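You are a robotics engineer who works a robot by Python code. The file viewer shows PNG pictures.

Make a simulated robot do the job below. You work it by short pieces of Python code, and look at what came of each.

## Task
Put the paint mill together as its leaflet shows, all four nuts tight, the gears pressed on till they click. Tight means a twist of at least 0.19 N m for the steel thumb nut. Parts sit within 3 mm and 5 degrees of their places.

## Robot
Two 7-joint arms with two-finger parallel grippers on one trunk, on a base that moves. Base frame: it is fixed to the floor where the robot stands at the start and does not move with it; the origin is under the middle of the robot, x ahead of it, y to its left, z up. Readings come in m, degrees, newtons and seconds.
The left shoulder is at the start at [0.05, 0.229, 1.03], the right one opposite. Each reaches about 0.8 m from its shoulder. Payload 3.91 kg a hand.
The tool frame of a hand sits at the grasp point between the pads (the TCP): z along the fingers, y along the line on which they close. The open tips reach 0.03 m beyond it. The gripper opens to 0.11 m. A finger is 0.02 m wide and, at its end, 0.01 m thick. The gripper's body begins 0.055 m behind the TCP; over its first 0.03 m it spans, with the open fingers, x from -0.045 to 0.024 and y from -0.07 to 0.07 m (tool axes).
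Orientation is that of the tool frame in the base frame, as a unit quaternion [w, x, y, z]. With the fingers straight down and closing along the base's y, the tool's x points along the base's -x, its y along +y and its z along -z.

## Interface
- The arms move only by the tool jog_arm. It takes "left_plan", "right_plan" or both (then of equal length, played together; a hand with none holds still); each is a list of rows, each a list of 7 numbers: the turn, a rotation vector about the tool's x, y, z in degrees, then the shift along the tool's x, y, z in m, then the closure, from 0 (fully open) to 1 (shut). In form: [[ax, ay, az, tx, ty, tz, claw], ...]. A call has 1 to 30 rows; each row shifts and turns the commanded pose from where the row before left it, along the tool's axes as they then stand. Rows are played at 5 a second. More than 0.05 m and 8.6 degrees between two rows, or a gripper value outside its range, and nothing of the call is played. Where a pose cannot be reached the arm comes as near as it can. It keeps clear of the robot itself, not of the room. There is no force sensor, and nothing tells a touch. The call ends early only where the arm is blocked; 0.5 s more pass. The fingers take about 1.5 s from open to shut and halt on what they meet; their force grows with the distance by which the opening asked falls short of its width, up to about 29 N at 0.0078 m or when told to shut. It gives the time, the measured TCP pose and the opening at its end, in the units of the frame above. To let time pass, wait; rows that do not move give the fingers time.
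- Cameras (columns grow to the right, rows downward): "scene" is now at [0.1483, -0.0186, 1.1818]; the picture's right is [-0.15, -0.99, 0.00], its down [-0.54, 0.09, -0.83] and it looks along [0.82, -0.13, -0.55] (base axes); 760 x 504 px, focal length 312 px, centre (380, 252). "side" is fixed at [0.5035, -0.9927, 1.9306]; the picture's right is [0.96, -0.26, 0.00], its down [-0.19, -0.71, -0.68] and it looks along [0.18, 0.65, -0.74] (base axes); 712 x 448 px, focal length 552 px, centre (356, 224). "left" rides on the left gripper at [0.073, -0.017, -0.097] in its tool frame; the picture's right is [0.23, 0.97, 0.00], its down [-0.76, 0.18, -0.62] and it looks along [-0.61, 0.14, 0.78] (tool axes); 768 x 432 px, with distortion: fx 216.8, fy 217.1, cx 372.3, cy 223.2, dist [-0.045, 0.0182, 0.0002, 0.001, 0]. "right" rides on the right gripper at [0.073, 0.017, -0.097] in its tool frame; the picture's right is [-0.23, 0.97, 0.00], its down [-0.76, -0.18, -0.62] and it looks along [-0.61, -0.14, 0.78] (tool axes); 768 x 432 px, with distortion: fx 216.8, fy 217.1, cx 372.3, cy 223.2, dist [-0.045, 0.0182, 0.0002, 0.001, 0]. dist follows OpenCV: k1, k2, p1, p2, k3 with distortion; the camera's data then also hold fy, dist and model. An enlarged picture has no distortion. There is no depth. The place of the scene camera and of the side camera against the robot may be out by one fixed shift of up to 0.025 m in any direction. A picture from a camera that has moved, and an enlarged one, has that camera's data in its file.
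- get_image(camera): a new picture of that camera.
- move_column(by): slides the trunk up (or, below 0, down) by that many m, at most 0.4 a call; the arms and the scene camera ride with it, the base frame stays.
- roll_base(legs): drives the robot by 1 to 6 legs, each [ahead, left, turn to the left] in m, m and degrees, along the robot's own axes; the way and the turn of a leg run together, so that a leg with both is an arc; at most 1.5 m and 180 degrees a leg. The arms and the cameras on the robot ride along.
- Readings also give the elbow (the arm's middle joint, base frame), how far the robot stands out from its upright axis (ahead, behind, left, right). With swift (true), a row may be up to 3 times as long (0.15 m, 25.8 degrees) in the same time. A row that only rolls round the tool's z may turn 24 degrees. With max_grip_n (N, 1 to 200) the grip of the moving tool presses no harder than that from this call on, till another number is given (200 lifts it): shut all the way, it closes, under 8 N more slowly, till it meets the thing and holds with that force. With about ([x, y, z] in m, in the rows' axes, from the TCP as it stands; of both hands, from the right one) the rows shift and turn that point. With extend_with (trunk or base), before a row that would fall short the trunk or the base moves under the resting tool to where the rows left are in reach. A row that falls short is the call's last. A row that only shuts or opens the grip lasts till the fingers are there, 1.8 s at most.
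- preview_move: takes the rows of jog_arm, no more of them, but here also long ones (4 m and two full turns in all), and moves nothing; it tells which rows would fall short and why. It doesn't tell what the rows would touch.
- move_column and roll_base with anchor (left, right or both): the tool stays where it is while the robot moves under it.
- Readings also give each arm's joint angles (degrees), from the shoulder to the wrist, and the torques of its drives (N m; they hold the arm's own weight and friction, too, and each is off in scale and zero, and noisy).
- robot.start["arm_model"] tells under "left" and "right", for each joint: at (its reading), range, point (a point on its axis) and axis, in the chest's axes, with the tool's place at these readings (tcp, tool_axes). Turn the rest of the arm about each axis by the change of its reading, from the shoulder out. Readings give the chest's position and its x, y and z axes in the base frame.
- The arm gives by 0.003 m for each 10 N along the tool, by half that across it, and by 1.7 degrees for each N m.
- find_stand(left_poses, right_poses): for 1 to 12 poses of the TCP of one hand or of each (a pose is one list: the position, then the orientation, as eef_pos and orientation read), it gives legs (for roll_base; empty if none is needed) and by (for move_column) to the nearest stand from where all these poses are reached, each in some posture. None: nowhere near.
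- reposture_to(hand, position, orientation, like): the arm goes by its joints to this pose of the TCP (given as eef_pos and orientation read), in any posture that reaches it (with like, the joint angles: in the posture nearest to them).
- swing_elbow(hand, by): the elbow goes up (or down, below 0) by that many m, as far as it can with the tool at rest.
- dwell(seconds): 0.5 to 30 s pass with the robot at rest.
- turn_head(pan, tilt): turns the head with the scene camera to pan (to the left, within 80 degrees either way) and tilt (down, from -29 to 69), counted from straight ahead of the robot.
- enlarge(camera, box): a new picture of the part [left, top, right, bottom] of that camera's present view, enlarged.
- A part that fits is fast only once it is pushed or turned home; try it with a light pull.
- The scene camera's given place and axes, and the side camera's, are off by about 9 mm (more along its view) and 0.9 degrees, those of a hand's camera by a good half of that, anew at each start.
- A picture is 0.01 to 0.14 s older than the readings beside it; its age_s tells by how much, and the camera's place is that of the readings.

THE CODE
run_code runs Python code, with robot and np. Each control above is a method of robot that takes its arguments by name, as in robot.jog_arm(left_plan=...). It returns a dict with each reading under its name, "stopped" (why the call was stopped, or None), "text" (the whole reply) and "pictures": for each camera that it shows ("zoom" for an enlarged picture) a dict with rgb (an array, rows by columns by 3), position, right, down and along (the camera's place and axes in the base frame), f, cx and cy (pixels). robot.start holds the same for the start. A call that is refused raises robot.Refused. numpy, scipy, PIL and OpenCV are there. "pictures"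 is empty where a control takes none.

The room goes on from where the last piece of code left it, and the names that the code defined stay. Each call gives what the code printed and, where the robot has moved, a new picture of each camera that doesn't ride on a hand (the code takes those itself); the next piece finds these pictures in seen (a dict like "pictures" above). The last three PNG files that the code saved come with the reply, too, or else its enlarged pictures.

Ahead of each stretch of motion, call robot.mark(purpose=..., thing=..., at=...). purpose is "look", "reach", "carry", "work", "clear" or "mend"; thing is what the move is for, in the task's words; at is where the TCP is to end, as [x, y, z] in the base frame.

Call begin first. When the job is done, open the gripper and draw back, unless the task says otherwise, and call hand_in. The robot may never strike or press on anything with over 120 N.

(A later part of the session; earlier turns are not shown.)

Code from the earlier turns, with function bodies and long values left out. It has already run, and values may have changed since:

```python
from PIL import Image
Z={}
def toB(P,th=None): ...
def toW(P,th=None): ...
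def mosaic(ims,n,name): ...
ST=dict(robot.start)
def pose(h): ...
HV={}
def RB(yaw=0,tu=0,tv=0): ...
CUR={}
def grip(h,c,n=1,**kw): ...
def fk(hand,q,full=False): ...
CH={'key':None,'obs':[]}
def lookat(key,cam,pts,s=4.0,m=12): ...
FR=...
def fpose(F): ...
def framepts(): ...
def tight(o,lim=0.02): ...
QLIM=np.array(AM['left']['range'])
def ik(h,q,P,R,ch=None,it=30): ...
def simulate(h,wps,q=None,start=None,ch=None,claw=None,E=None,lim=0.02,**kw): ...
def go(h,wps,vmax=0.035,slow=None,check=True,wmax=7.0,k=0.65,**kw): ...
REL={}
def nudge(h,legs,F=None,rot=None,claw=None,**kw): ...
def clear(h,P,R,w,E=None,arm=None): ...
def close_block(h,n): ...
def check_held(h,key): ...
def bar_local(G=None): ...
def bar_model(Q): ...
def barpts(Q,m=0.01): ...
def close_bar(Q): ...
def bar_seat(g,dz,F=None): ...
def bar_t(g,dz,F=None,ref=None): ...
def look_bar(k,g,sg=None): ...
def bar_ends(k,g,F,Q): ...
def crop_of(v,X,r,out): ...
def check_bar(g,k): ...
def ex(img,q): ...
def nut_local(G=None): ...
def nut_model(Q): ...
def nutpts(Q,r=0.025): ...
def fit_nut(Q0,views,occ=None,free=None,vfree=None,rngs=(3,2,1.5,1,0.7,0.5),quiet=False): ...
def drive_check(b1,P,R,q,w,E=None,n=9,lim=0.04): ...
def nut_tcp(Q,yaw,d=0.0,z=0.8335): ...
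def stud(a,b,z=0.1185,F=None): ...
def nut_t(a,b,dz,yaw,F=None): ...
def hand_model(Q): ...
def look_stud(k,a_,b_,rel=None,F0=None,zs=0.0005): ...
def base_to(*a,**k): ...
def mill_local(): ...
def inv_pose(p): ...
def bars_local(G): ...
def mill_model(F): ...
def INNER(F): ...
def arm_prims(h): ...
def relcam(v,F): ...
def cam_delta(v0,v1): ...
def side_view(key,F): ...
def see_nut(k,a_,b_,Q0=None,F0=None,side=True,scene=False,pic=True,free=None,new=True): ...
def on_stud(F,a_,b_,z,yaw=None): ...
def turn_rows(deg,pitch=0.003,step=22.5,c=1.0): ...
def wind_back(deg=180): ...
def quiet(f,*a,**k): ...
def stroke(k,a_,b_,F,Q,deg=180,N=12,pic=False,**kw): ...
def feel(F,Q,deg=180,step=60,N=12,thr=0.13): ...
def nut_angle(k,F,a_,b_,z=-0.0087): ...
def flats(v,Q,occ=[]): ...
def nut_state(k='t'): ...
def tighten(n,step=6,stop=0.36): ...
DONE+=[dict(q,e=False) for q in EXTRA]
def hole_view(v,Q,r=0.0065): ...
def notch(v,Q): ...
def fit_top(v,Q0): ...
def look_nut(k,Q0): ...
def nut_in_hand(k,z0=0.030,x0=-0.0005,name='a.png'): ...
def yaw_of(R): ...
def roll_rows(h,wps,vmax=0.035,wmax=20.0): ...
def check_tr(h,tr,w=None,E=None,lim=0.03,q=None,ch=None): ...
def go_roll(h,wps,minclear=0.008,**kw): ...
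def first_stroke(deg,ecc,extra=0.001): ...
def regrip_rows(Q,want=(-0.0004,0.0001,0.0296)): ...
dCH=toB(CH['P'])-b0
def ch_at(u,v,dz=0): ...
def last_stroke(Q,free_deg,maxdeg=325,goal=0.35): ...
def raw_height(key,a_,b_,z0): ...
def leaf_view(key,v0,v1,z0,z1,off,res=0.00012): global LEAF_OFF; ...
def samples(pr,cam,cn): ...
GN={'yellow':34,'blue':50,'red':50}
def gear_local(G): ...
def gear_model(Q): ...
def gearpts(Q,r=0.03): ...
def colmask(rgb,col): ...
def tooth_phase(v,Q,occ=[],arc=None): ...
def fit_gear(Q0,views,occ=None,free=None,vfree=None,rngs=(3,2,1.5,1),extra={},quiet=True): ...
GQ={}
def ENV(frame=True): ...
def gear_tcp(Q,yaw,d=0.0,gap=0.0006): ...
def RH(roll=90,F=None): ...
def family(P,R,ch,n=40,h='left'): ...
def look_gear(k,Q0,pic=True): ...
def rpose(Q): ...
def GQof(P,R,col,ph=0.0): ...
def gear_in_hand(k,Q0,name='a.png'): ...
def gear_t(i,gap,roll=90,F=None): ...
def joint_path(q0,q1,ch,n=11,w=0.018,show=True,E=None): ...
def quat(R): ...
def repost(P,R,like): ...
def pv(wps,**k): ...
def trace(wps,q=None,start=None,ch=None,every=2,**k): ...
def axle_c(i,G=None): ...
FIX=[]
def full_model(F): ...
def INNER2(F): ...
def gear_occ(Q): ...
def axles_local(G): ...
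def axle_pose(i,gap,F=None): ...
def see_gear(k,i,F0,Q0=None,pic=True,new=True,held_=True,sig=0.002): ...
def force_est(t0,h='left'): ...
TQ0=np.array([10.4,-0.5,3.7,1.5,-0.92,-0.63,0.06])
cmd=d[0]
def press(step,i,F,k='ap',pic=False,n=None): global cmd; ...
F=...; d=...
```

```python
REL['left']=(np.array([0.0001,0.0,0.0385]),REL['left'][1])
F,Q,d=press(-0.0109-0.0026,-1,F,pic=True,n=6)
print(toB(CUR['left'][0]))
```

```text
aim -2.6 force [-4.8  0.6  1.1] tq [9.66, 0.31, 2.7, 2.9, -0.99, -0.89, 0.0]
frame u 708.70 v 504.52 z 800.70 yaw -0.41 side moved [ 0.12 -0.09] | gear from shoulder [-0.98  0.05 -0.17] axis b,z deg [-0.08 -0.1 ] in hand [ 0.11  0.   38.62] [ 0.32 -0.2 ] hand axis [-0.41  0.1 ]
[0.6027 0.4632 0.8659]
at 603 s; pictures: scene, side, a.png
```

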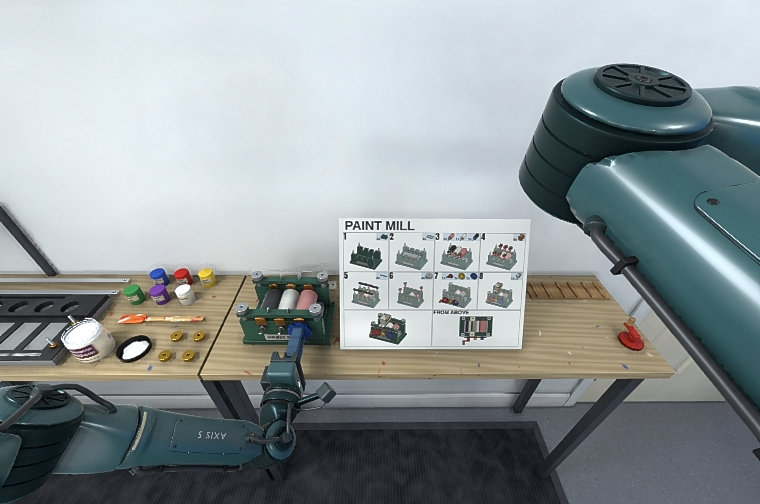

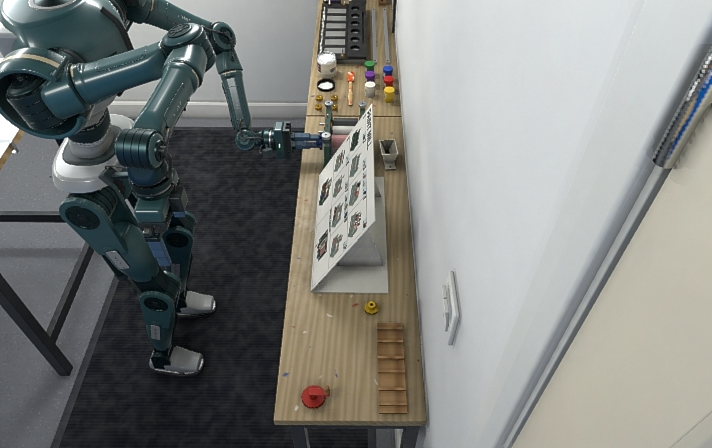

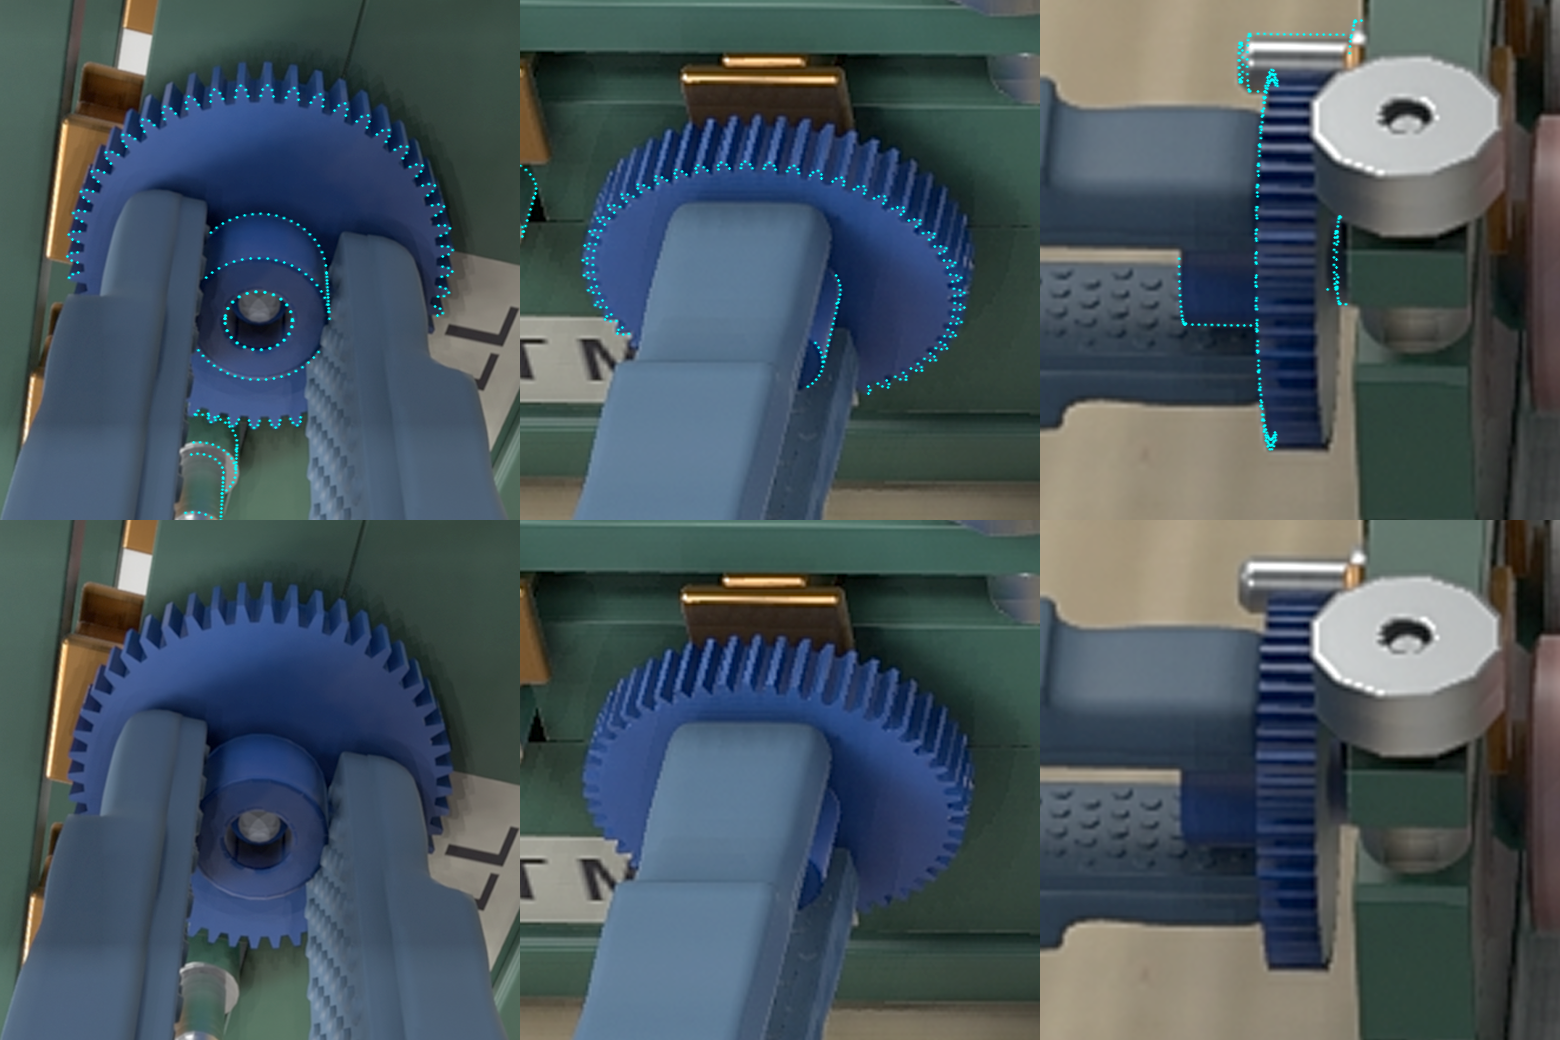

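```python
im0=crop_of(Z['VV'][0],rpose(Q)[0]+0.016*rpose(Q)[1][:,2],0.012,500)['rgb']
F,Q,d=press(-0.0015,-1,F,pic=False)
im1=crop_of(Z['VV'][0],rpose(Q)[0]+0.016*rpose(Q)[1][:,2],0.012,500)['rgb']
mosaic([Image.fromarray(im0),Image.fromarray(im1)],2,'a.png')
```

```text
aim -4.1 force [-7.2  1.   2.3] tq [8.59, 0.58, 3.05, 3.1, -1.11, -1.14, -0.03]
frame u 708.67 v 504.10 z 800.63 yaw -0.44 side moved [ 0.12 -0.08] | gear from shoulder [-1.05  0.   -0.16] axis b,z deg [-0.14 -0.18] in hand [ 0.15 -0.02 38.57] [ 0.28 -0.23] hand axis [-0.42  0.05]
at 603 s; pictures: scene, side, a.png
```

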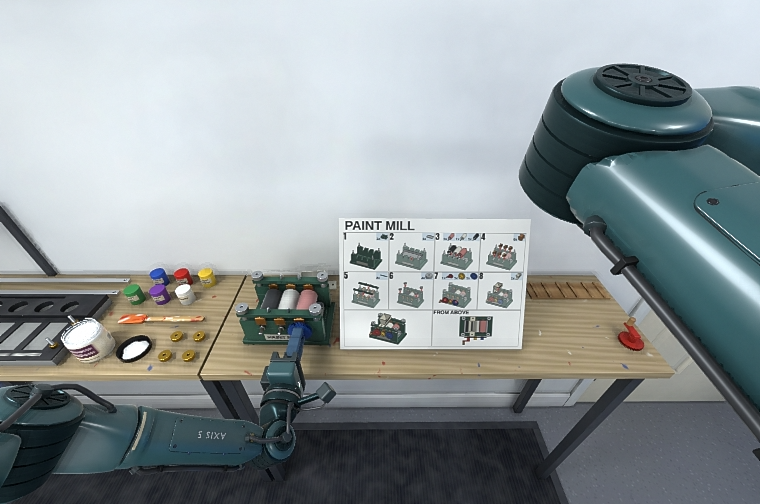

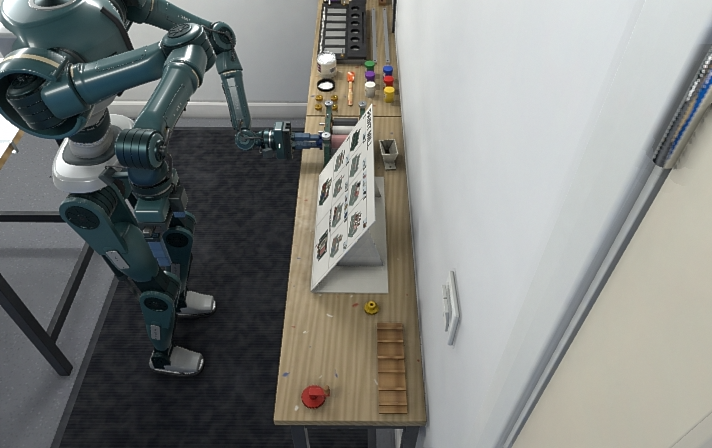

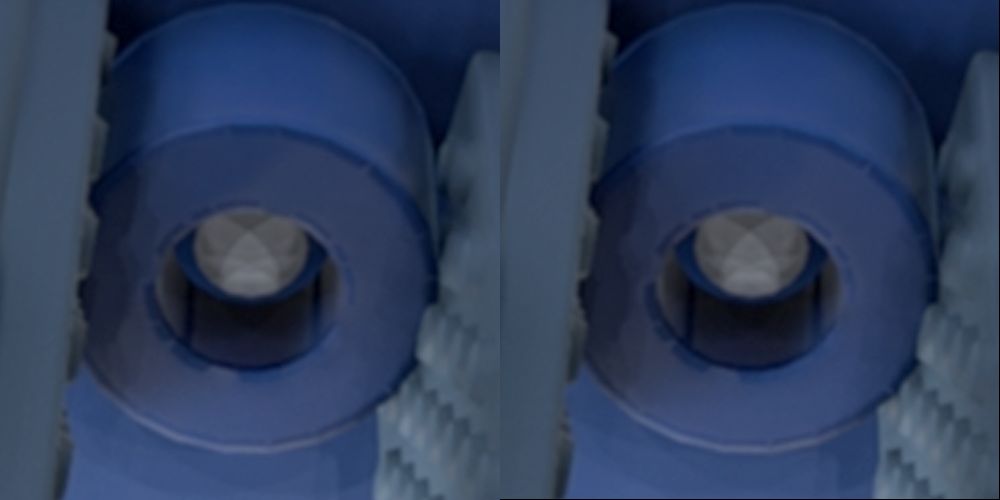

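```python
E=ENV(); print({k:len(v) for k,v in E.items()})
Qy=GQ['yellow']
for yaw in (0,9,20,45,70,90,-20,-45):
    for d in (0,-0.008,-0.015):
        P,R=gear_tcp(Qy,yaw,d); w=0.03+2*abs(d); worst={}
        for dz in (0,0.03,0.06,0.1,0.15):
            for k,v in clear('left',P+[0,0,dz],R,w,E).items(): worst[k]=min(worst.get(k,9),v)
        print(yaw,d,{k:v for k,v in tight(worst,0.02).items() if 'table' not in k})
```

```text
{'wall': 1, 'switch': 1, 'table': 1, 'leaflet': 10, 'jars': 3, 'frame': 65, 'hopper': 2}
0 0 {'body-leaflet': -2, 'wrist-leaflet': 3, 'fing-leaflet': 15}
0 -0.008 {'body-leaflet': -1, 'wrist-leaflet': 11, 'fing-leaflet': 15}
0 -0.015 {'body-leaflet': 6, 'fing-leaflet': 15, 'wrist-leaflet': 18}
9 0 {'body-leaflet': -3, 'wrist-leaflet': 3, 'fing-leaflet': 14}
9 -0.008 {'body-leaflet': 0, 'wrist-leaflet': 11, 'fing-leaflet': 14}
9 -0.015 {'body-leaflet': 5, 'fing-leaflet': 14, 'wrist-leaflet': 18}
20 0 {'body-leaflet': -2, 'wrist-leaflet': 3, 'fing-leaflet': 13}
20 -0.008 {'body-leaflet': -2, 'wrist-leaflet': 10, 'fing-leaflet': 13}
20 -0.015 {'body-leaflet': 4, 'fing-leaflet': 13, 'wrist-leaflet': 17}
45 0 {'body-leaflet': -1, 'wrist-leaflet': 3, 'fing-leaflet': 16}
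45 -0.008 {'body-leaflet': -1, 'wrist-leaflet': 9, 'fing-leaflet': 16}
45 -0.015 {'body-leaflet': 1, 'wrist-leaflet': 14, 'fing-leaflet': 16}
70 0 {'body-leaflet': 0, 'wrist-leaflet': 3}
70 -0.008 {'body-leaflet': 4, 'wrist-leaflet': 6}
70 -0.015 {'wrist-leaflet': 9, 'body-leaflet': 11}
90 0 {'body-leaflet': 2, 'wrist-leaflet': 3}
90 -0.008 {'body-leaflet': 2, 'wrist-leaflet': 4}
90 -0.015 {'body-leaflet': 2, 'wrist-leaflet': 5}
-20 0 {'body-leaflet': -2, 'wrist-leaflet': 3, 'fing-leaflet': 12}
-20 -0.008 {'body-leaflet': -2, 'wrist-leaflet': 10, 'fing-leaflet': 12}
-20 -0.015 {'body-leaflet': 0, 'fing-leaflet': 12, 'wrist-leaflet': 17}
-45 0 {'cam-leaflet': -3, 'wrist-leaflet': 2, 'body-leaflet': 6}
-45 -0.008 {'cam-leaflet': -1, 'body-leaflet': 7, 'wrist-leaflet': 8}
-45 -0.015 {'cam-leaflet': 0, 'body-leaflet': 8, 'wrist-leaflet': 13}
at 603 s; pictures: none, as the robot has not moved
```

```python
P0,R0=CUR['left']; print(toB(P0),ST['left_joint angles'],ST['robot x, y, heading'],toB(CH['P']),dCH)
Pb=P0+toW([-0.05,0,0.004])
for end in [(toW([0.44,0.44,0.98]),RB(0)),(toW([0.45,0.46,0.98]),RB(20))]:
    W=[(Pb,R0,None),(toW([0.53,0.44,0.925]),RB(90,50,40),None),(*end,None)]
    q1=trace(W,every=4); print(pv(W))
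    for b in [(0.27,-0.10),(0.27,-0.18),(0.27,-0.26),(0.30,-0.26),(0.30,-0.33)]:
        print(b); Pd,ch=drive_check(b,end[0],end[1],q1,0.05)
        P,R=gear_tcp(Qy,0,-0.010)
        simulate('left',[(toW([0.70,-0.135,0.93]),RB(0),None),(P+toW([0,-0.012,0.045]),R,None),(P+[0,0,0.025],R,None),(P,R,None)],q=q1,start=(Pd,end[1]),ch=ch,claw=0.55,lim=0.03)
```

```text
[0.6027 0.4628 0.8659] [49.7, 25.9, -114.9, 73.6, -48.8, -76.7, -132.2] [0.1523, 0.2767, -15.5] [0.0689 0.3033 1.281 ] [-0.001  -0.0023  1.2827]
   0 [  49.   28. -116.   78.  -50.  -80. -134.] 0.0 [0.579 0.463 0.867] [ 1.   -0.01  0.  ]
   4 [  59.   42. -121.  100.  -49.  -59. -129.] 0.0 [0.541 0.456 0.887] [ 0.91 -0.32 -0.27]
   8 [  68.   53. -116.  102.  -66.  -14. -102.] 0.0 [0.534 0.442 0.916] [ 0.57 -0.67 -0.47]
   12 [  58.   56.  -88.  102.  -81.   28. -101.] 0.0 [0.516 0.44  0.94 ] [ 0.24 -0.7  -0.68]
   16 [  71.   52.  -95.  109.  -95.   53. -100.] 0.0 [0.485 0.44  0.96 ] [ 0.04 -0.43 -0.9 ]
   20 [  81.   43. -102.  116. -103.   75. -101.] 0.0 [0.445 0.44  0.978] [-0.   -0.05 -1.  ]
   21 [  82.   41. -102.  117. -104.   77. -102.] 0.0 [0.44 0.44 0.98] [-0. -0. -1.]
{'fing-frame': 19, 'fing-table': 45}
(22, 'every row is in reach')
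(0.27, -0.1)
drive ends [0.6372 0.0327 0.98  ] {}
sim rows 11 q [  66.   -0. -101.   47. -101.   66. -128.] elb [0.599 0.103 1.152] ikerr 0.0 limit margin 23 {'fore-leaflet': -6, 'fing-table': 9, 'wrist-leaflet': 13, 'body-leaflet': 20, 'fing-leaflet': 23}
(0.27, -0.18)
drive ends [ 0.6372 -0.0473  0.98  ] {}
sim rows 9 q [  68.   14. -102.   60. -101.   64. -129.] elb [0.598 0.098 1.16 ] ikerr 0.0 limit margin 30 {'fore-leaflet': -5, 'fing-table': 9, 'wrist-leaflet': 13, 'body-leaflet': 20, 'fing-leaflet': 23}
(0.27, -0.26)
drive ends [ 0.6372 -0.1273  0.98  ] {}
sim rows 8 q [  68.   25. -103.   66. -100.   62. -134.] elb [0.584 0.077 1.17 ] ikerr 0.0 limit margin 31 {'fore-leaflet': 0, 'fing-table': 9, 'wrist-leaflet': 13, 'body-leaflet': 20, 'fing-leaflet': 23}
(0.3, -0.26)
drive ends [ 0.6672 -0.1273  0.98  ] {}
sim rows 7 q [  69.   29. -105.   75. -103.   62. -128.] elb [0.607 0.096 1.174] ikerr 0.0 limit margin 30 {'fore-leaflet': -5, 'fing-table': 9, 'wrist-leaflet': 13, 'body-leaflet': 20, 'fing-leaflet': 23}
(0.3, -0.33)
drive ends [ 0.6672 -0.1973  0.98  ] {}
sim rows 8 q [  69.   37. -105.   76. -101.   59. -135.] elb [0.586 0.067 1.183] ikerr 0.0 limit margin 27 {'fore-leaflet': 2, 'fing-table': 9, 'wrist-leaflet': 13, 'body-leaflet': 20, 'fing-leaflet': 23}
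   0 [  49.   28. -116.   78.  -50.  -80. -134.] 0.0 [0.58  0.463 0.867] [ 1.   -0.01  0.  ]
   4 [  58.   42. -121.   99.  -49.  -60. -130.] 0.0 [0.541 0.456 0.886] [ 0.92 -0.31 -0.26]
   8 [  69.   52. -119.  103.  -62.  -18. -106.] 0.0 [0.535 0.442 0.914] [ 0.6  -0.65 -0.46]
   12 [ 59.  56. -90. 104. -87.  27. -91.] 0.0 [0.518 0.441 0.939] [ 0.27 -0.68 -0.69]
   16 [ 73.  52. -96. 110. -99.  55. -85.] 0.0 [0.486 0.448 0.961] [ 0.07 -0.37 -0.93]
   20 [  82.   44. -102.  116. -103.   77.  -86.] 0.0 [0.45 0.46 0.98] [-0.  0. -1.]
{'fing-frame': 18, 'fing-table': 45}
(21, 'every row is in reach')
(0.27, -0.1)
drive ends [0.6472 0.0527 0.98  ] {}
sim rows 12 q [  67.   -0. -102.   47. -100.   66. -128.] elb [0.599 0.103 1.154] ikerr 0.0 limit margin 23 {'fore-leaflet': -6, 'fing-table': 9, 'wrist-leaflet': 13, 'body-leaflet': 20, 'fing-leaflet': 23}
(0.27, -0.18)
drive ends [ 0.6472 -0.0273  0.98  ] {}
sim rows 9 q [  68.   13. -103.   60. -100.   64. -129.] elb [0.599 0.097 1.163] ikerr 0.0 limit margin 30 {'fore-leaflet': -5, 'fing-table': 9, 'wrist-leaflet': 13, 'body-leaflet': 20, 'fing-leaflet': 23}
(0.27, -0.26)
drive ends [ 0.6472 -0.1073  0.98  ] {}
sim rows 9 q [  69.   25. -104.   66. -100.   62. -134.] elb [0.585 0.076 1.172] ikerr 0.0 limit margin 30 {'fore-leaflet': 0, 'fing-table': 9, 'wrist-leaflet': 13, 'body-leaflet': 20, 'fing-leaflet': 23}
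(0.3, -0.26)
drive ends [ 0.6772 -0.1073  0.98  ] {}
sim rows 9 q [  69.   29. -106.   75. -103.   61. -128.] elb [0.608 0.096 1.176] ikerr 0.0 limit margin 29 {'fore-leaflet': -5, 'fing-table': 9, 'wrist-leaflet': 13, 'body-leaflet': 20, 'fing-leaflet': 23}
(0.3, -0.33)
drive ends [ 0.6772 -0.1773  0.98  ] {}
sim rows 9 q [  70.   37. -106.   76. -101.   59. -135.] elb [0.587 0.066 1.186] ikerr 0.0 limit margin 28 {'fore-leaflet': 2, 'fing-table': 9, 'wrist-leaflet': 13, 'body-leaflet': 20, 'fing-leaflet': 23}
at 603 s; pictures: scene, side
```

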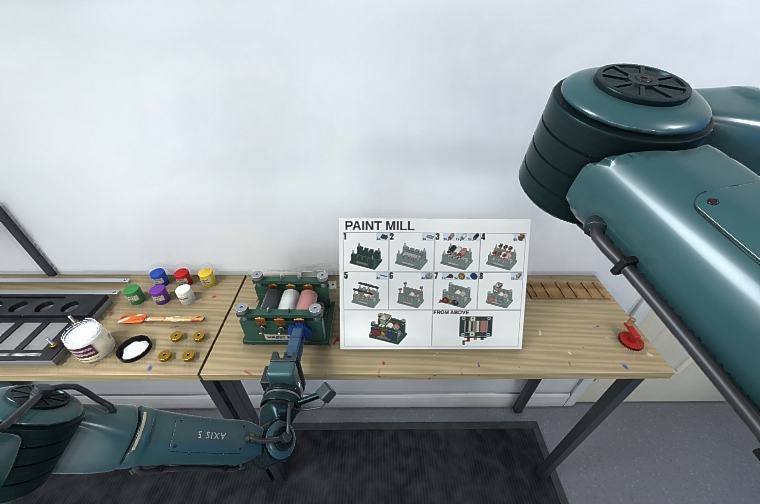

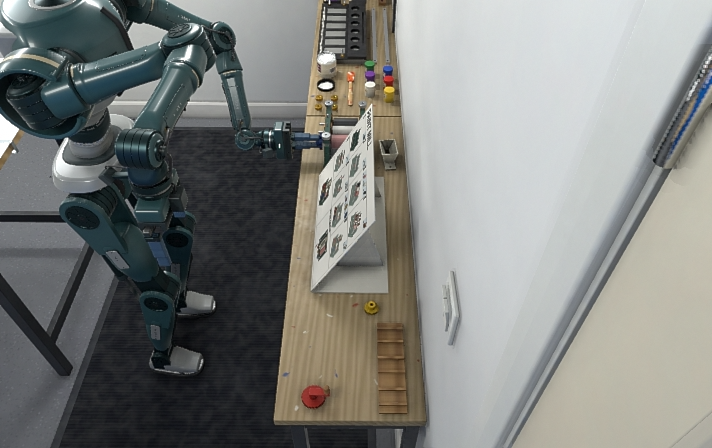

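```python
end=(toW([0.44,0.42,0.98]),RB(0))
W=[(Pb,R0,None),(toW([0.53,0.44,0.925]),RB(90,50,40),None),(*end,None)]
q1=quiet(trace,W,every=40)
def gear_tcp2(Q,yaw,d,tu,tv=0,gap=0.0007):
    R=RB(yaw,tu,tv); C=toW([Q['u'],Q['v'],Q['z']+0.008+gap]); return C-0.03*R[:,2]+0.0004*R[:,0]+d*R[:,1],R
for b in [(0.27,-0.26),(0.27,-0.34),(0.28,-0.42),(0.30,-0.48)]:
    print(b); Pd,ch=drive_check(b,end[0],end[1],q1,0.05)
    for d,tu in [(-0.010,0),(-0.016,0),(-0.005,-6),(0,-9)]:
        P,R=gear_tcp2(Qy,0,d,tu); print('  ',d,tu,end=' ')
        simulate('left',[(toW([0.72,-0.14,0.92]),R,None),(P+toW([0,-0.012,0.045]),R,None),(P-0.025*R[:,2],R,None),(P,R,None)],q=q1,start=(Pd,end[1]),ch=ch,claw=0.55,lim=0.03)
```

```text
(0.27, -0.26)
drive ends [ 0.6372 -0.1473  0.98  ] {}
   -0.01 0 sim rows 8 q [  68.   25. -102.   66. -101.   63. -134.] elb [0.583 0.077 1.168] ikerr 0.0 limit margin 32 {'fore-leaflet': 0, 'fing-table': 9, 'wrist-leaflet': 13, 'body-leaflet': 20, 'fing-leaflet': 23}
   -0.016 0 sim rows 8 q [  68.   24. -102.   65. -101.   63. -134.] elb [0.584 0.073 1.167] ikerr 0.0 limit margin 32 {'fore-leaflet': 4, 'fing-table': 9, 'wrist-leaflet': 19, 'body-leaflet': 24, 'fing-leaflet': 29}
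   -0.005 -6 sim rows 8 q [  69.   22. -104.   64. -104.   66. -131.] elb [0.589 0.063 1.17 ] ikerr 0.0 limit margin 32 {'fing-table': 5, 'fore-leaflet': 12, 'fing-leaflet': 19, 'body-leaflet': 25}
   0 -9 sim rows 8 q [  69.   21. -105.   64. -105.   68. -129.] elb [0.592 0.058 1.171] ikerr 0.0 limit margin 32 {'fing-table': 4, 'fore-leaflet': 16, 'fing-leaflet': 16, 'body-leaflet': 27}
(0.27, -0.34)
drive ends [ 0.6372 -0.2273  0.98  ] {}
   -0.01 0 sim rows 9 q [  68.   34. -102.   67.  -98.   61. -143.] elb [0.563 0.043 1.177] ikerr 0.0 limit margin 29 {'fore-leaflet': 7, 'fing-table': 9, 'wrist-leaflet': 13, 'body-leaflet': 20, 'fing-leaflet': 23}
   -0.016 0 sim rows 9 q [  68.   34. -102.   67.  -99.   61. -142.] elb [0.565 0.04  1.177] ikerr 0.0 limit margin 29 {'fing-table': 9, 'fore-leaflet': 11, 'wrist-leaflet': 19, 'body-leaflet': 24, 'fing-leaflet': 29}
   -0.005 -6 sim rows 9 q [  69.   32. -105.   67. -103.   64. -138.] elb [0.571 0.032 1.179] ikerr 0.0 limit margin 30 {'fing-table': 5, 'fing-leaflet': 19, 'fore-leaflet': 20, 'body-leaflet': 25}
   0 -9 sim rows 9 q [  70.   31. -106.   67. -105.   65. -136.] elb [0.573 0.027 1.18 ] ikerr 0.0 limit margin 30 {'fing-table': 4, 'fing-leaflet': 16, 'fore-leaflet': 24, 'body-leaflet': 27}
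(0.28, -0.42)
drive ends [ 0.6472 -0.3073  0.98  ] {}
   -0.01 0 sim rows 11 q [  68.   43. -103.   67.  -95.   58. -152.] elb [0.548 0.001 1.187] ikerr 0.0 limit margin 20 {'fing-table': 9, 'wrist-leaflet': 13, 'fore-leaflet': 13, 'body-leaflet': 20, 'fing-leaflet': 23}
   -0.016 0 sim rows 11 q [  68.   43. -103.   68.  -95.   58. -151.] elb [ 0.55  -0.001  1.187] ikerr 0.0 limit margin 21 {'fing-table': 9, 'fore-leaflet': 18, 'wrist-leaflet': 19, 'body-leaflet': 24, 'fing-leaflet': 29}
   -0.005 -6 sim rows 11 q [  69.   41. -105.   68. -101.   61. -146.] elb [ 0.555 -0.006  1.188] ikerr 0.0 limit margin 26 {'fing-table': 5, 'fing-leaflet': 19, 'body-leaflet': 25, 'fore-leaflet': 27}
   0 -9 sim rows 11 q [  70.   40. -106.   68. -103.   62. -144.] elb [ 0.558 -0.009  1.189] ikerr 0.0 limit margin 28 {'fing-table': 4, 'fing-leaflet': 16, 'body-leaflet': 26}
(0.3, -0.48)
drive ends [ 0.6672 -0.3673  0.98  ] {}
   -0.01 0 sim rows 12 q [  68.   50. -104.   68.  -92.   56. -159.] elb [ 0.543 -0.03   1.196] ikerr 0.0 limit margin 13 {'fing-table': 9, 'wrist-leaflet': 13, 'fore-leaflet': 17, 'body-leaflet': 20, 'fing-leaflet': 23}
   -0.016 0 sim rows 12 q [  68.   50. -104.   69.  -93.   56. -158.] elb [ 0.544 -0.031  1.196] ikerr 0.0 limit margin 14 {'fing-table': 9, 'wrist-leaflet': 19, 'fore-leaflet': 22, 'body-leaflet': 24, 'fing-leaflet': 29}
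   -0.005 -6 sim rows 12 q [  69.   49. -106.   70.  -99.   58. -152.] elb [ 0.549 -0.035  1.197] ikerr 0.0 limit margin 20 {'fing-table': 5, 'fing-leaflet': 19, 'body-leaflet': 25}
   0 -9 sim rows 12 q [  70.   48. -107.   70. -102.   59. -150.] elb [ 0.552 -0.037  1.198] ikerr 0.0 limit margin 22 {'fing-table': 4, 'fing-leaflet': 16, 'body-leaflet': 27}
at 603 s; pictures: none, as the robot has not moved
```

```python
QB=dict(Q); FB=dict(F)
robot.mark(purpose='clear',thing='blue gear',at=[float(x) for x in end[0]])
nudge('left',[((0.0035,0,0),3)],F=F)
grip('left',0.73)
P0,R0=CUR['left']; Pb=P0+toW([-0.03,0,0.0])
go('left',[(Pb,R0,None)],vmax=0.02)
lookat('Hbl','left',framepts()+gearpts(QB,0.032),4.5); lookat('Sbl','scene',framepts()+gearpts(QB,0.032),6,m=4)
mosaic([Image.fromarray(HV['Hbl']['rgb']),Image.fromarray(HV['Sbl']['rgb'])],2,'a.png'); print(HV['Hbl']['rgb'].shape,HV['Sbl']['rgb'].shape)
```

```text
left B [0.6034 0.4634 0.8654] yaw 90.26 tu 0.94 tv 90.01 w 0.0167 q [49.7, 25.9, -114.9, 73.3, -48.9, -76.4, -132.0] elb [0.334 0.651 1.088] t 603.9
   tq [11.55, 1.04, 3.83, 1.59, -0.74, -0.83, 0.07]
   asked [3.5 0.  0. ] joints say [ 0.99  0.76 -0.69]
left B [0.6041 0.4636 0.8668] yaw 90.23 tu 0.51 tv 90.10 w 0.0292 q [49.7, 25.8, -114.6, 73.4, -48.6, -76.7, -132.3] elb [0.334 0.651 1.088] t 604.6
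   tq [10.2, -0.23, 3.54, 1.72, -0.95, -0.66, 0.09]
left B [0.5744 0.4626 0.8672] yaw 90.21 tu 0.49 tv 90.04 w 0.0294 q [49.2, 27.6, -116.7, 79.1, -48.8, -81.4, -133.9] elb [0.326 0.662 1.087] t 605.6
   tq [9.53, -0.3, 3.2, 1.86, -1.08, -0.64, 0.1]
   rows 3 err mm [ 0.29 -0.98  0.46] deg [0.04 0.05 0.02]
(1112, 953, 3) (544, 758, 3)
at 606 s; pictures: scene, side, a.png
```

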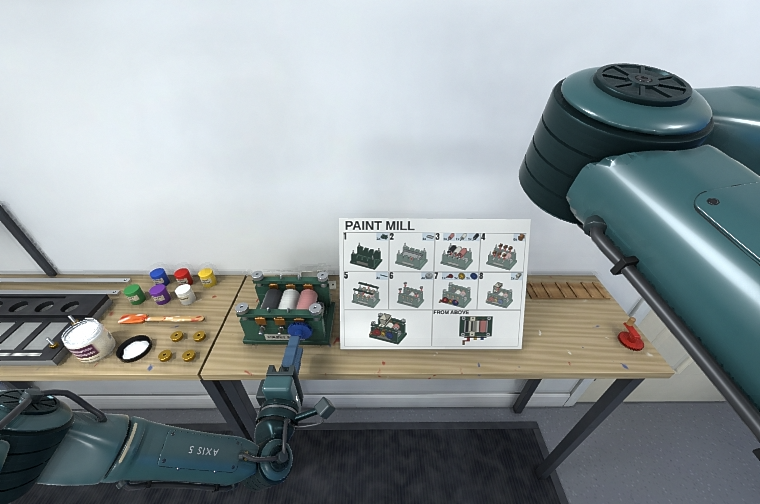

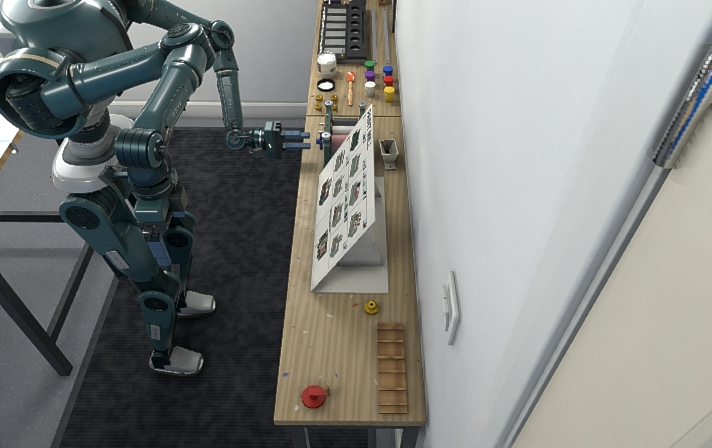

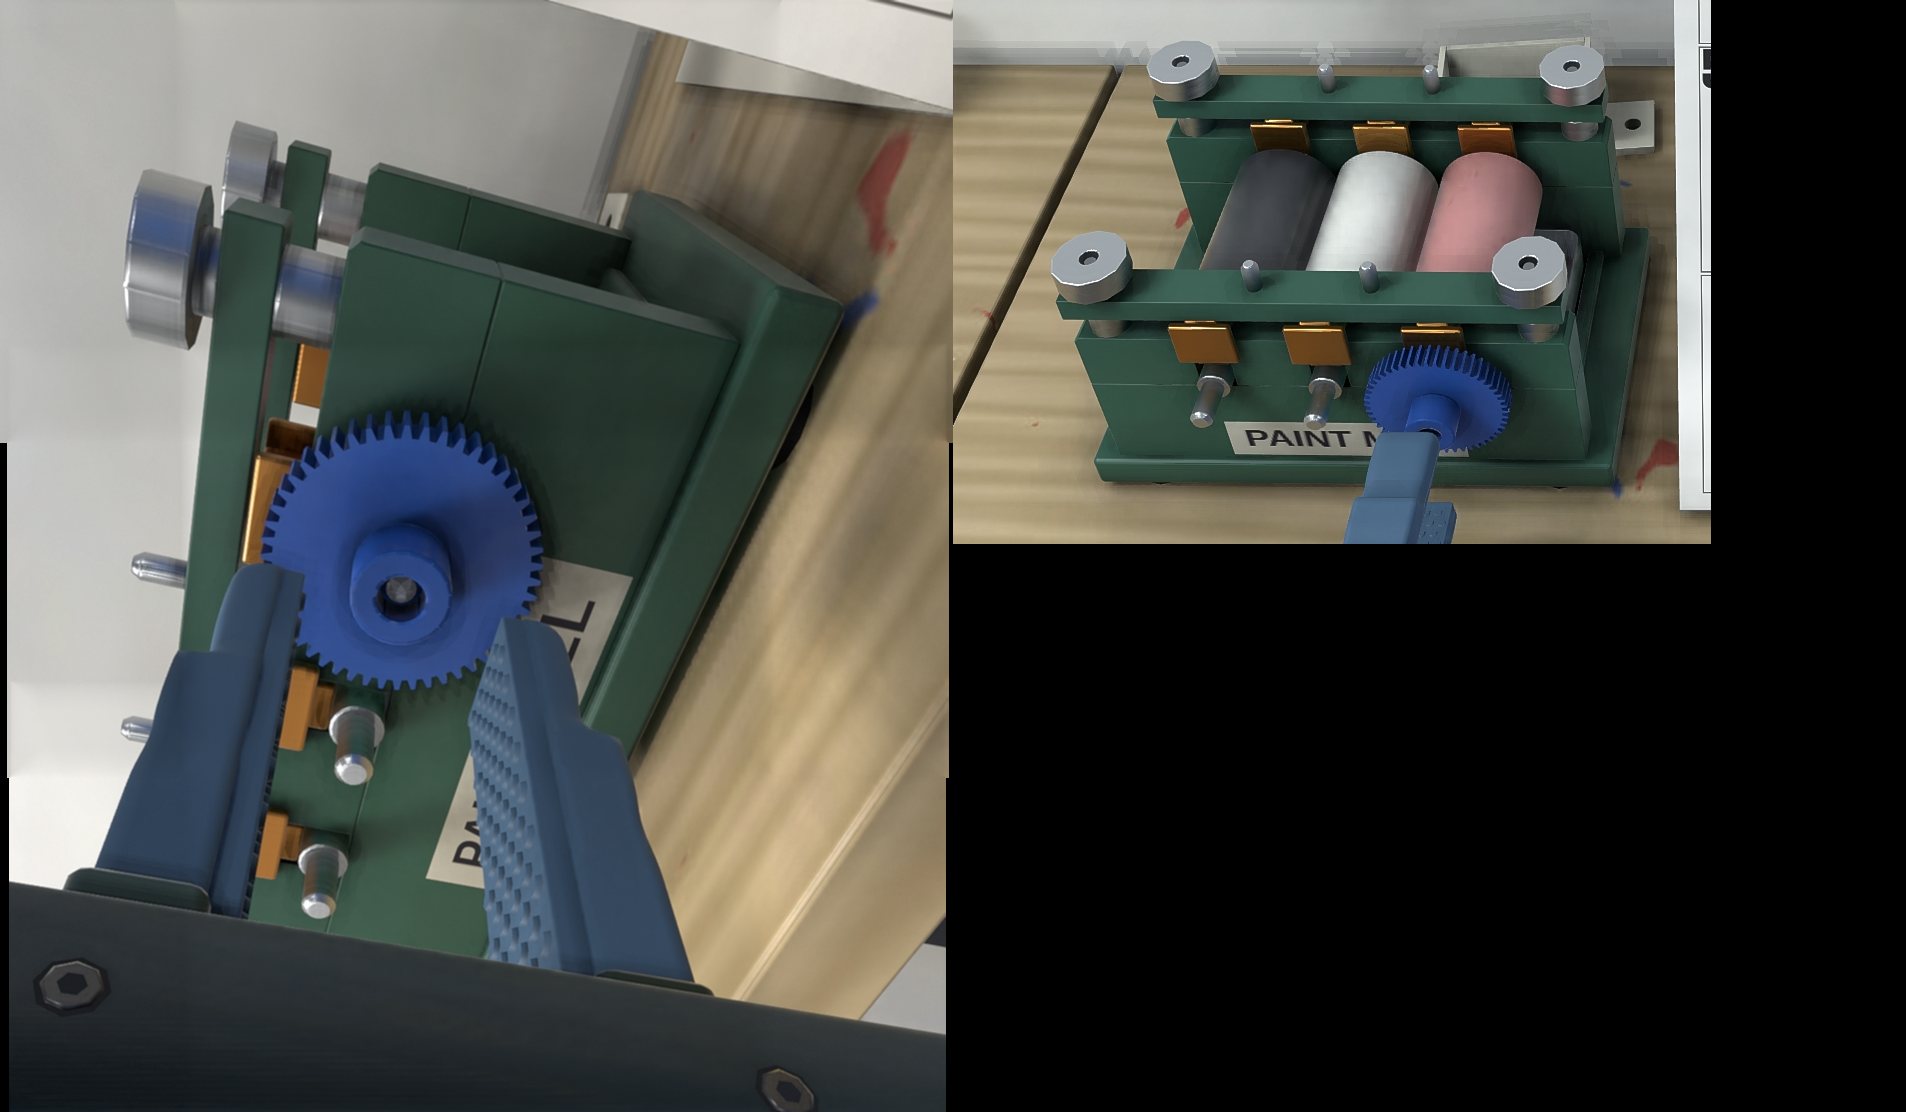

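```python
F,QB,d=see_gear('bl',-1,F,Q0=QB,new=True,pic=True)
def abs_phase(Q,F):
    """angle (deg) of a tooth, seen in the frame's (b,z) plane from +b toward +z, modulo the pitch"""
    P,R=rpose(Q); Rf=fpose(F)[1]; t=Rf.T@R@np.array([np.cos(Q['ph']),np.sin(Q['ph']),0]); N=GN[Q['col']]; return np.degrees(np.arctan2(t[2],t[1]))%(360/N)
print('blue tooth angle',abs_phase(QB,F))
print(FIX, len(DONE))
```

```text
frame u 709.28 v 504.35 z 800.41 yaw -0.43 side moved [ 0.12 -0.06] | gear from shoulder [-0.14  0.45 -0.17] axis b,z deg [-0.06 -0.17] in hand [-0.75  1.57 68.38] [-0.   -0.21] hand axis [-0.06  0.04]
blue tooth angle 3.102861418357393
[] 44
at 606 s; pictures: a.png
```

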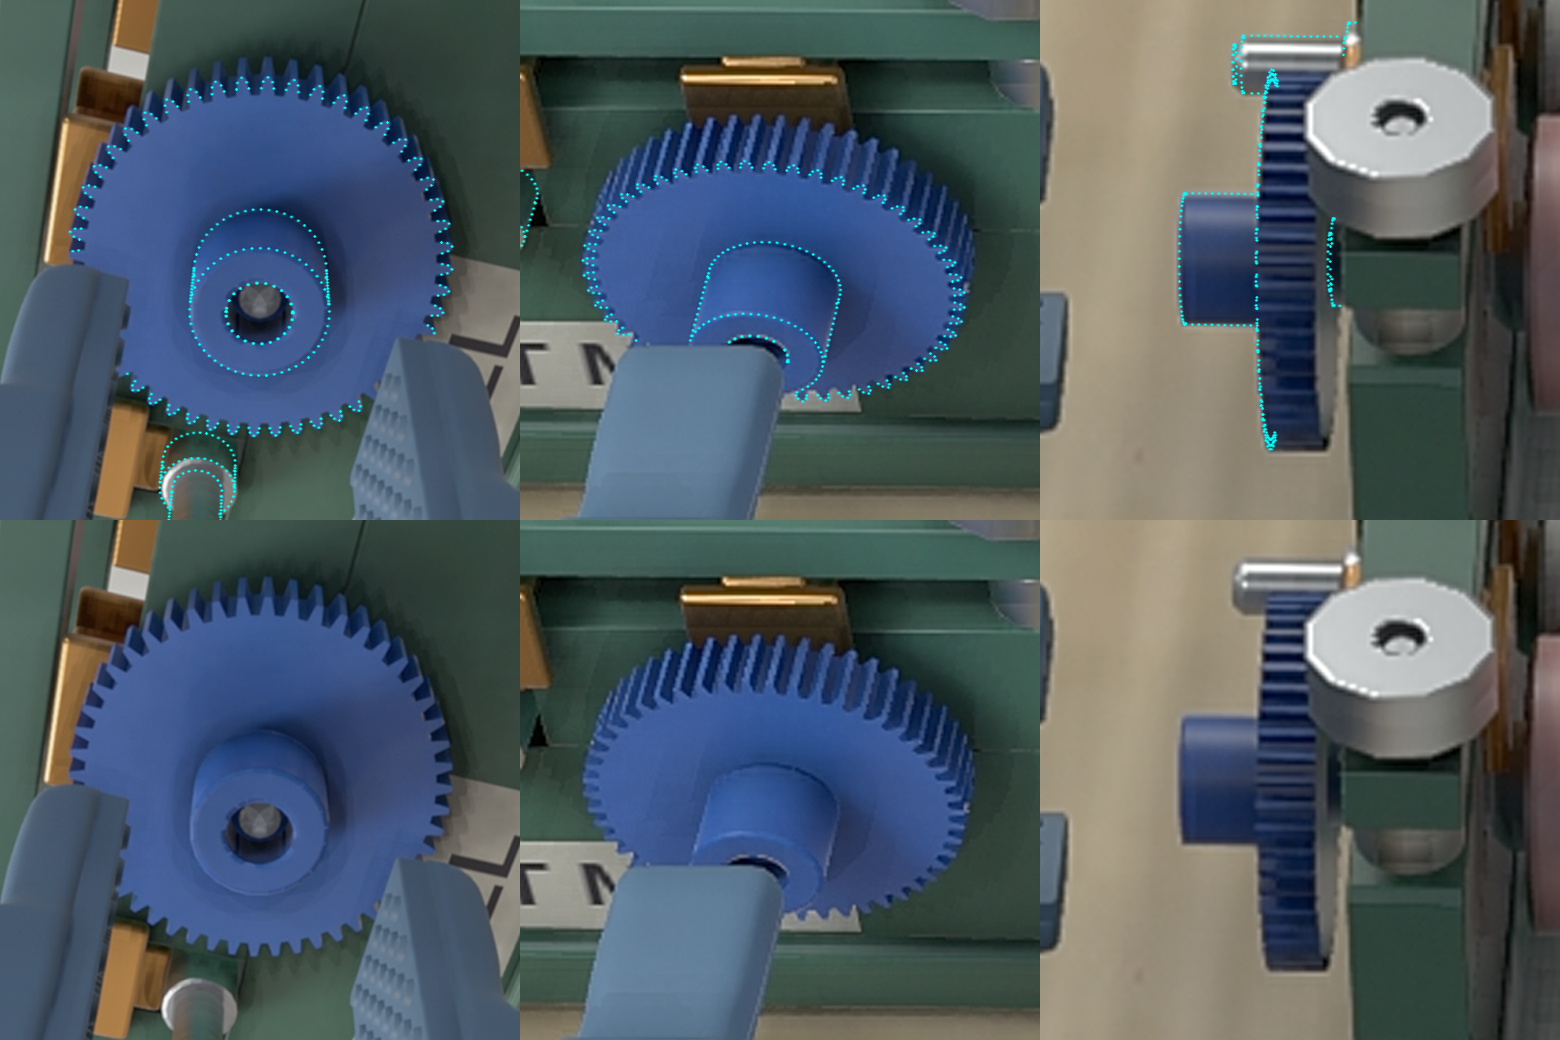

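```python
def to_frame(prims,F):
    P,R=fpose(F); return [dict(q,c=R.T@(q['c']-P),R=R.T@q['R'],e=False) for q in prims]
BLUE=to_frame(gear_occ(QB),F); FIX+=BLUE; DONE+=BLUE; PHB=abs_phase(QB,F); QBF=(to_frame([dict(c=rpose(QB)[0],R=rpose(QB)[1])],F)[0],QB['ph'])
P0,R0=CUR['left']
end=(toW([0.44,0.46,0.98]),RB(0))
W=[(P0+toW([-0.022,0,0.004]),R0,None),(toW([0.53,0.44,0.925]),RB(90,50,40),0.65),(*end,0.5)]
q1=trace(W,every=40); print(pv(W))
b=(0.28,-0.39); Pd,ch=drive_check(b,end[0],end[1],q1,0.055)
P,R=gear_tcp(Qy,-5,-0.014,gap=0.0007)
simulate('left',[(toW([0.73,-0.15,0.92]),R,None),(P+toW([0,-0.012,0.045]),R,None),(P+[0,0,0.025],R,None),(P,R,None)],q=q1,start=(Pd,end[1]),ch=ch,claw=0.5,lim=0.03)
```

```text
0 [  49.   29. -117.   83.  -50.  -84. -136.] 0.0 [0.554 0.463 0.871] [ 1.   -0.01  0.  ]
   21 [ 137.   -9. -147.  127. -164.  -10.   -3.] 154.7 [0.44 0.46 0.98] [-0. -0. -1.]
{'fing-frame': 37}
(22, 'left hand would fall short: row 14, 15, 16, 17, 18, 19, 20, 21, 22 (row 14: joint 3, 5 at its end (1 is at the shoulder); short by 0.006 m and 5.0 degrees; another posture of the arm reaches the last pose; with extend_with the robot looks for a place from which the rows are in reach)')
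drive ends [ 0.6472 -0.2374  0.98  ] {}
sim rows 9 q [ 118.   13. -147.   94. -164.  -28.  -21.] elb [ 0.603 -0.105  1.409] ikerr 293.5 limit margin 0 {'fing-table': 9, 'wrist-leaflet': 17, 'fing-leaflet': 23, 'body-leaflet': 24, 'fore-leaflet': 29}
at 606 s; pictures: scene, side
```

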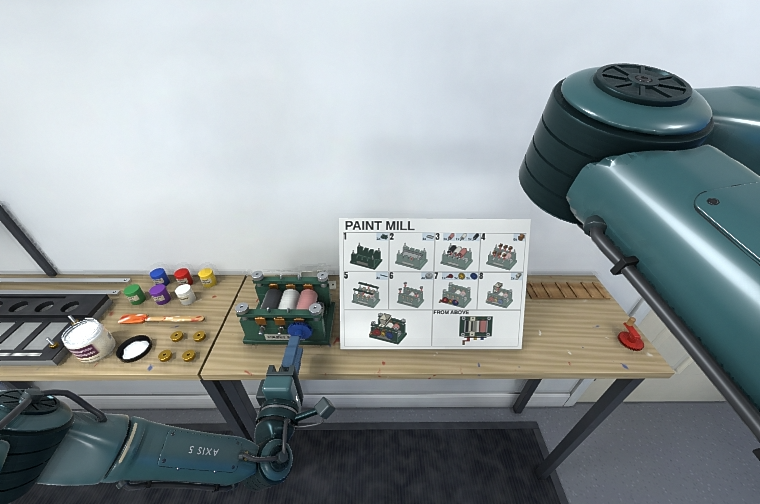

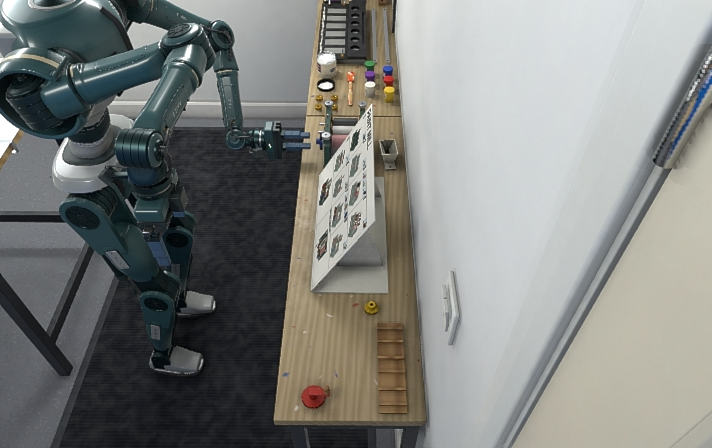

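```python
print(QLIM.T)
for mid in [(toW([0.53,0.44,0.925]),RB(90,50,40)),(toW([0.55,0.44,0.93]),RB(90,50,40)),(toW([0.53,0.43,0.925]),RB(90,55,40)),(toW([0.53,0.42,0.925]),RB(90,55,45)),(toW([0.53,0.42,0.925]),RB(80,55,40))]:
    for e_ in [(toW([0.44,0.44,0.98]),RB(0)),(toW([0.44,0.46,0.98]),RB(0))]:
        W=[(P0+toW([-0.018,0,0.004]),R0,None),(*mid,None),(*e_,None)]
        q1=quiet(trace,W,every=40); print(toB(mid[0]),toB(e_[0]),q1.round(0),pv(W)[1][:90])
```

```text
[[ -66.  -23. -147.    2. -164. -115. -172.]
 [ 170.  147.  147.  144.  164.  115.  172.]]
[0.53  0.44  0.925] [0.44 0.44 0.98] [  81.   41. -102.  117. -104.   78. -102.] every row is in reach
[0.53  0.44  0.925] [0.44 0.46 0.98] [  81.   45. -102.  118. -104.   77. -104.] every row is in reach
[0.55 0.44 0.93] [0.44 0.44 0.98] [  80.   42. -100.  117. -105.   79. -102.] every row is in reach
[0.55 0.44 0.93] [0.44 0.46 0.98] [  79.   45. -100.  118. -105.   78. -105.] every row is in reach
[0.53  0.43  0.925] [0.44 0.44 0.98] [ 136.  -12. -147.  124. -164.  -12.    1.] every row is in reach
[0.53  0.43  0.925] [0.44 0.46 0.98] [ 137.   -9. -147.  127. -164.  -10.   -3.] every row is in reach
[0.53  0.42  0.925] [0.44 0.44 0.98] [ 136.  -12. -147.  124. -164.  -12.    1.] every row is in reach
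[0.53  0.42  0.925] [0.44 0.46 0.98] [ 137.   -9. -147.  127. -164.  -10.   -3.] every row is in reach
[0.53  0.42  0.925] [0.44 0.44 0.98] [ 136.  -12. -147.  124. -164.  -12.    1.] every row is in reach
[0.53  0.42  0.925] [0.44 0.46 0.98] [ 137.   -9. -147.  127. -164.  -10.   -3.] every row is in reach
at 606 s; pictures: scene, side
```

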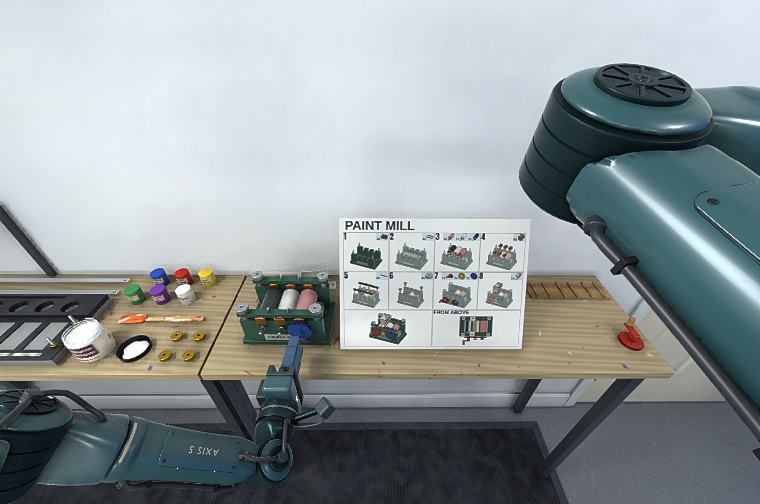

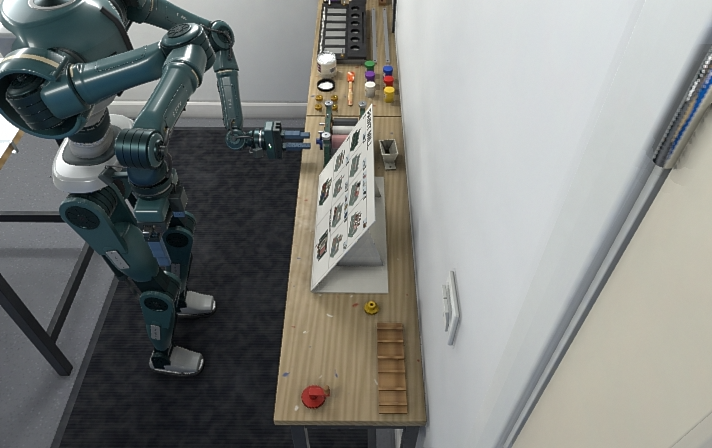

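```python
q0=np.array(ST['left_joint angles']); chN=(CH['P'],CH['R'])
qa,_=ik('left',q0,P0+toW([-0.025,0,0.003]),R0)
qe,_=ik('left',np.array([80,45,-100,118,-105,78,-105.]),toW([0.44,0.46,0.98]),RB(0))
joint_path(qa,qe,chN)
def jwps(qa,qe,n=10,ch=None,claw=None):
    ch=ch or (CH['P'],CH['R']); out=[]
    for s in np.linspace(0,1,n+1):
        t,R=fk('left',qa+(qe-qa)*s); out.append((ch[0]+ch[1]@t,ch[1]@R,None if claw is None else claw[0]+(claw[1]-claw[0])*s))
    return out
W=jwps(qa,qe); q1=trace(W,every=2); print(pv(W))
```

```text
0.0 [0.589 0.462 0.87 ] [ 1.   -0.01  0.  ] cam [0.45 0.39 0.89]
   0.1 [0.599 0.4   0.879] [ 0.96 -0.27 -0.07] cam [0.45 0.37 0.91]
   0.2 [0.59  0.342 0.892] [ 0.85 -0.51 -0.14] cam [0.44 0.35 0.94]
   0.3 [0.566 0.297 0.904] [ 0.68 -0.7  -0.21] cam [0.43 0.34 0.96]
   0.4 [0.532 0.268 0.912] [ 0.47 -0.83 -0.31] cam [0.41 0.34 0.98]
   0.5 [0.494 0.258 0.915] [ 0.27 -0.86 -0.43] cam [0.4  0.34 1.  ]
   0.6 [0.461 0.269 0.914] [ 0.09 -0.82 -0.57] cam [0.38 0.35 1.02]
   0.7 [0.437 0.298 0.91 ] [-0.03 -0.69 -0.72] cam [0.37 0.37 1.03]
   0.8 [0.426 0.343 0.91 ] [-0.08 -0.5  -0.86] cam [0.37 0.39 1.05]
   0.9 [0.428 0.398 0.918] [-0.07 -0.26 -0.96] cam [0.37 0.42 1.06]
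   1.0 [0.44 0.46 0.94] [ 0.  0. -1.] cam [0.37 0.44 1.08]
{'fing-frame': 41, 'fing-table': 53}
   0 [  48.   29. -117.   83.  -50.  -85. -135.] 0.0 [0.552 0.463 0.869] [ 1.   -0.01  0.  ]
   2 [  54.   30. -120.   87.  -53.  -73. -132.] 0.0 [0.56  0.418 0.88 ] [ 0.97 -0.24 -0.06]
   4 [  60.   30. -123.   90.  -56.  -60. -127.] 0.0 [0.557 0.37  0.895] [ 0.87 -0.48 -0.13]
   6 [  66.   30. -126.   94.  -62.  -46. -121.] 0.0 [0.542 0.329 0.91 ] [ 0.7  -0.68 -0.2 ]
   8 [  73.   29. -129.   97.  -69.  -33. -114.] 0.0 [0.515 0.302 0.924] [ 0.49 -0.82 -0.3 ]
   10 [  80.   29. -131.  101.  -80.  -19. -104.] 0.0 [0.484 0.293 0.932] [ 0.27 -0.86 -0.43]
   12 [  91.   26. -139.  105. -101.  -11.  -82.] 0.0 [0.455 0.303 0.937] [ 0.08 -0.81 -0.59]
   14 [ 102.   21. -147.  109. -148.   -7.  -32.] 0.0 [0.436 0.331 0.94 ] [-0.04 -0.66 -0.75]
   16 [ 115.   11. -147.  114. -164.   -8.  -11.] 75.2 [0.43  0.373 0.946] [-0.08 -0.44 -0.89]
   18 [ 129.   -0. -147.  122. -164.  -10.   -5.] 132.6 [0.432 0.423 0.962] [-0.05 -0.19 -0.98]
   20 [ 137.   -9. -147.  127. -164.  -10.   -3.] 154.7 [0.44 0.46 0.98] [ 0.  0. -1.]
{'fing-frame': 37}
(21, 'every row is in reach')
at 606 s; pictures: scene, side
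```

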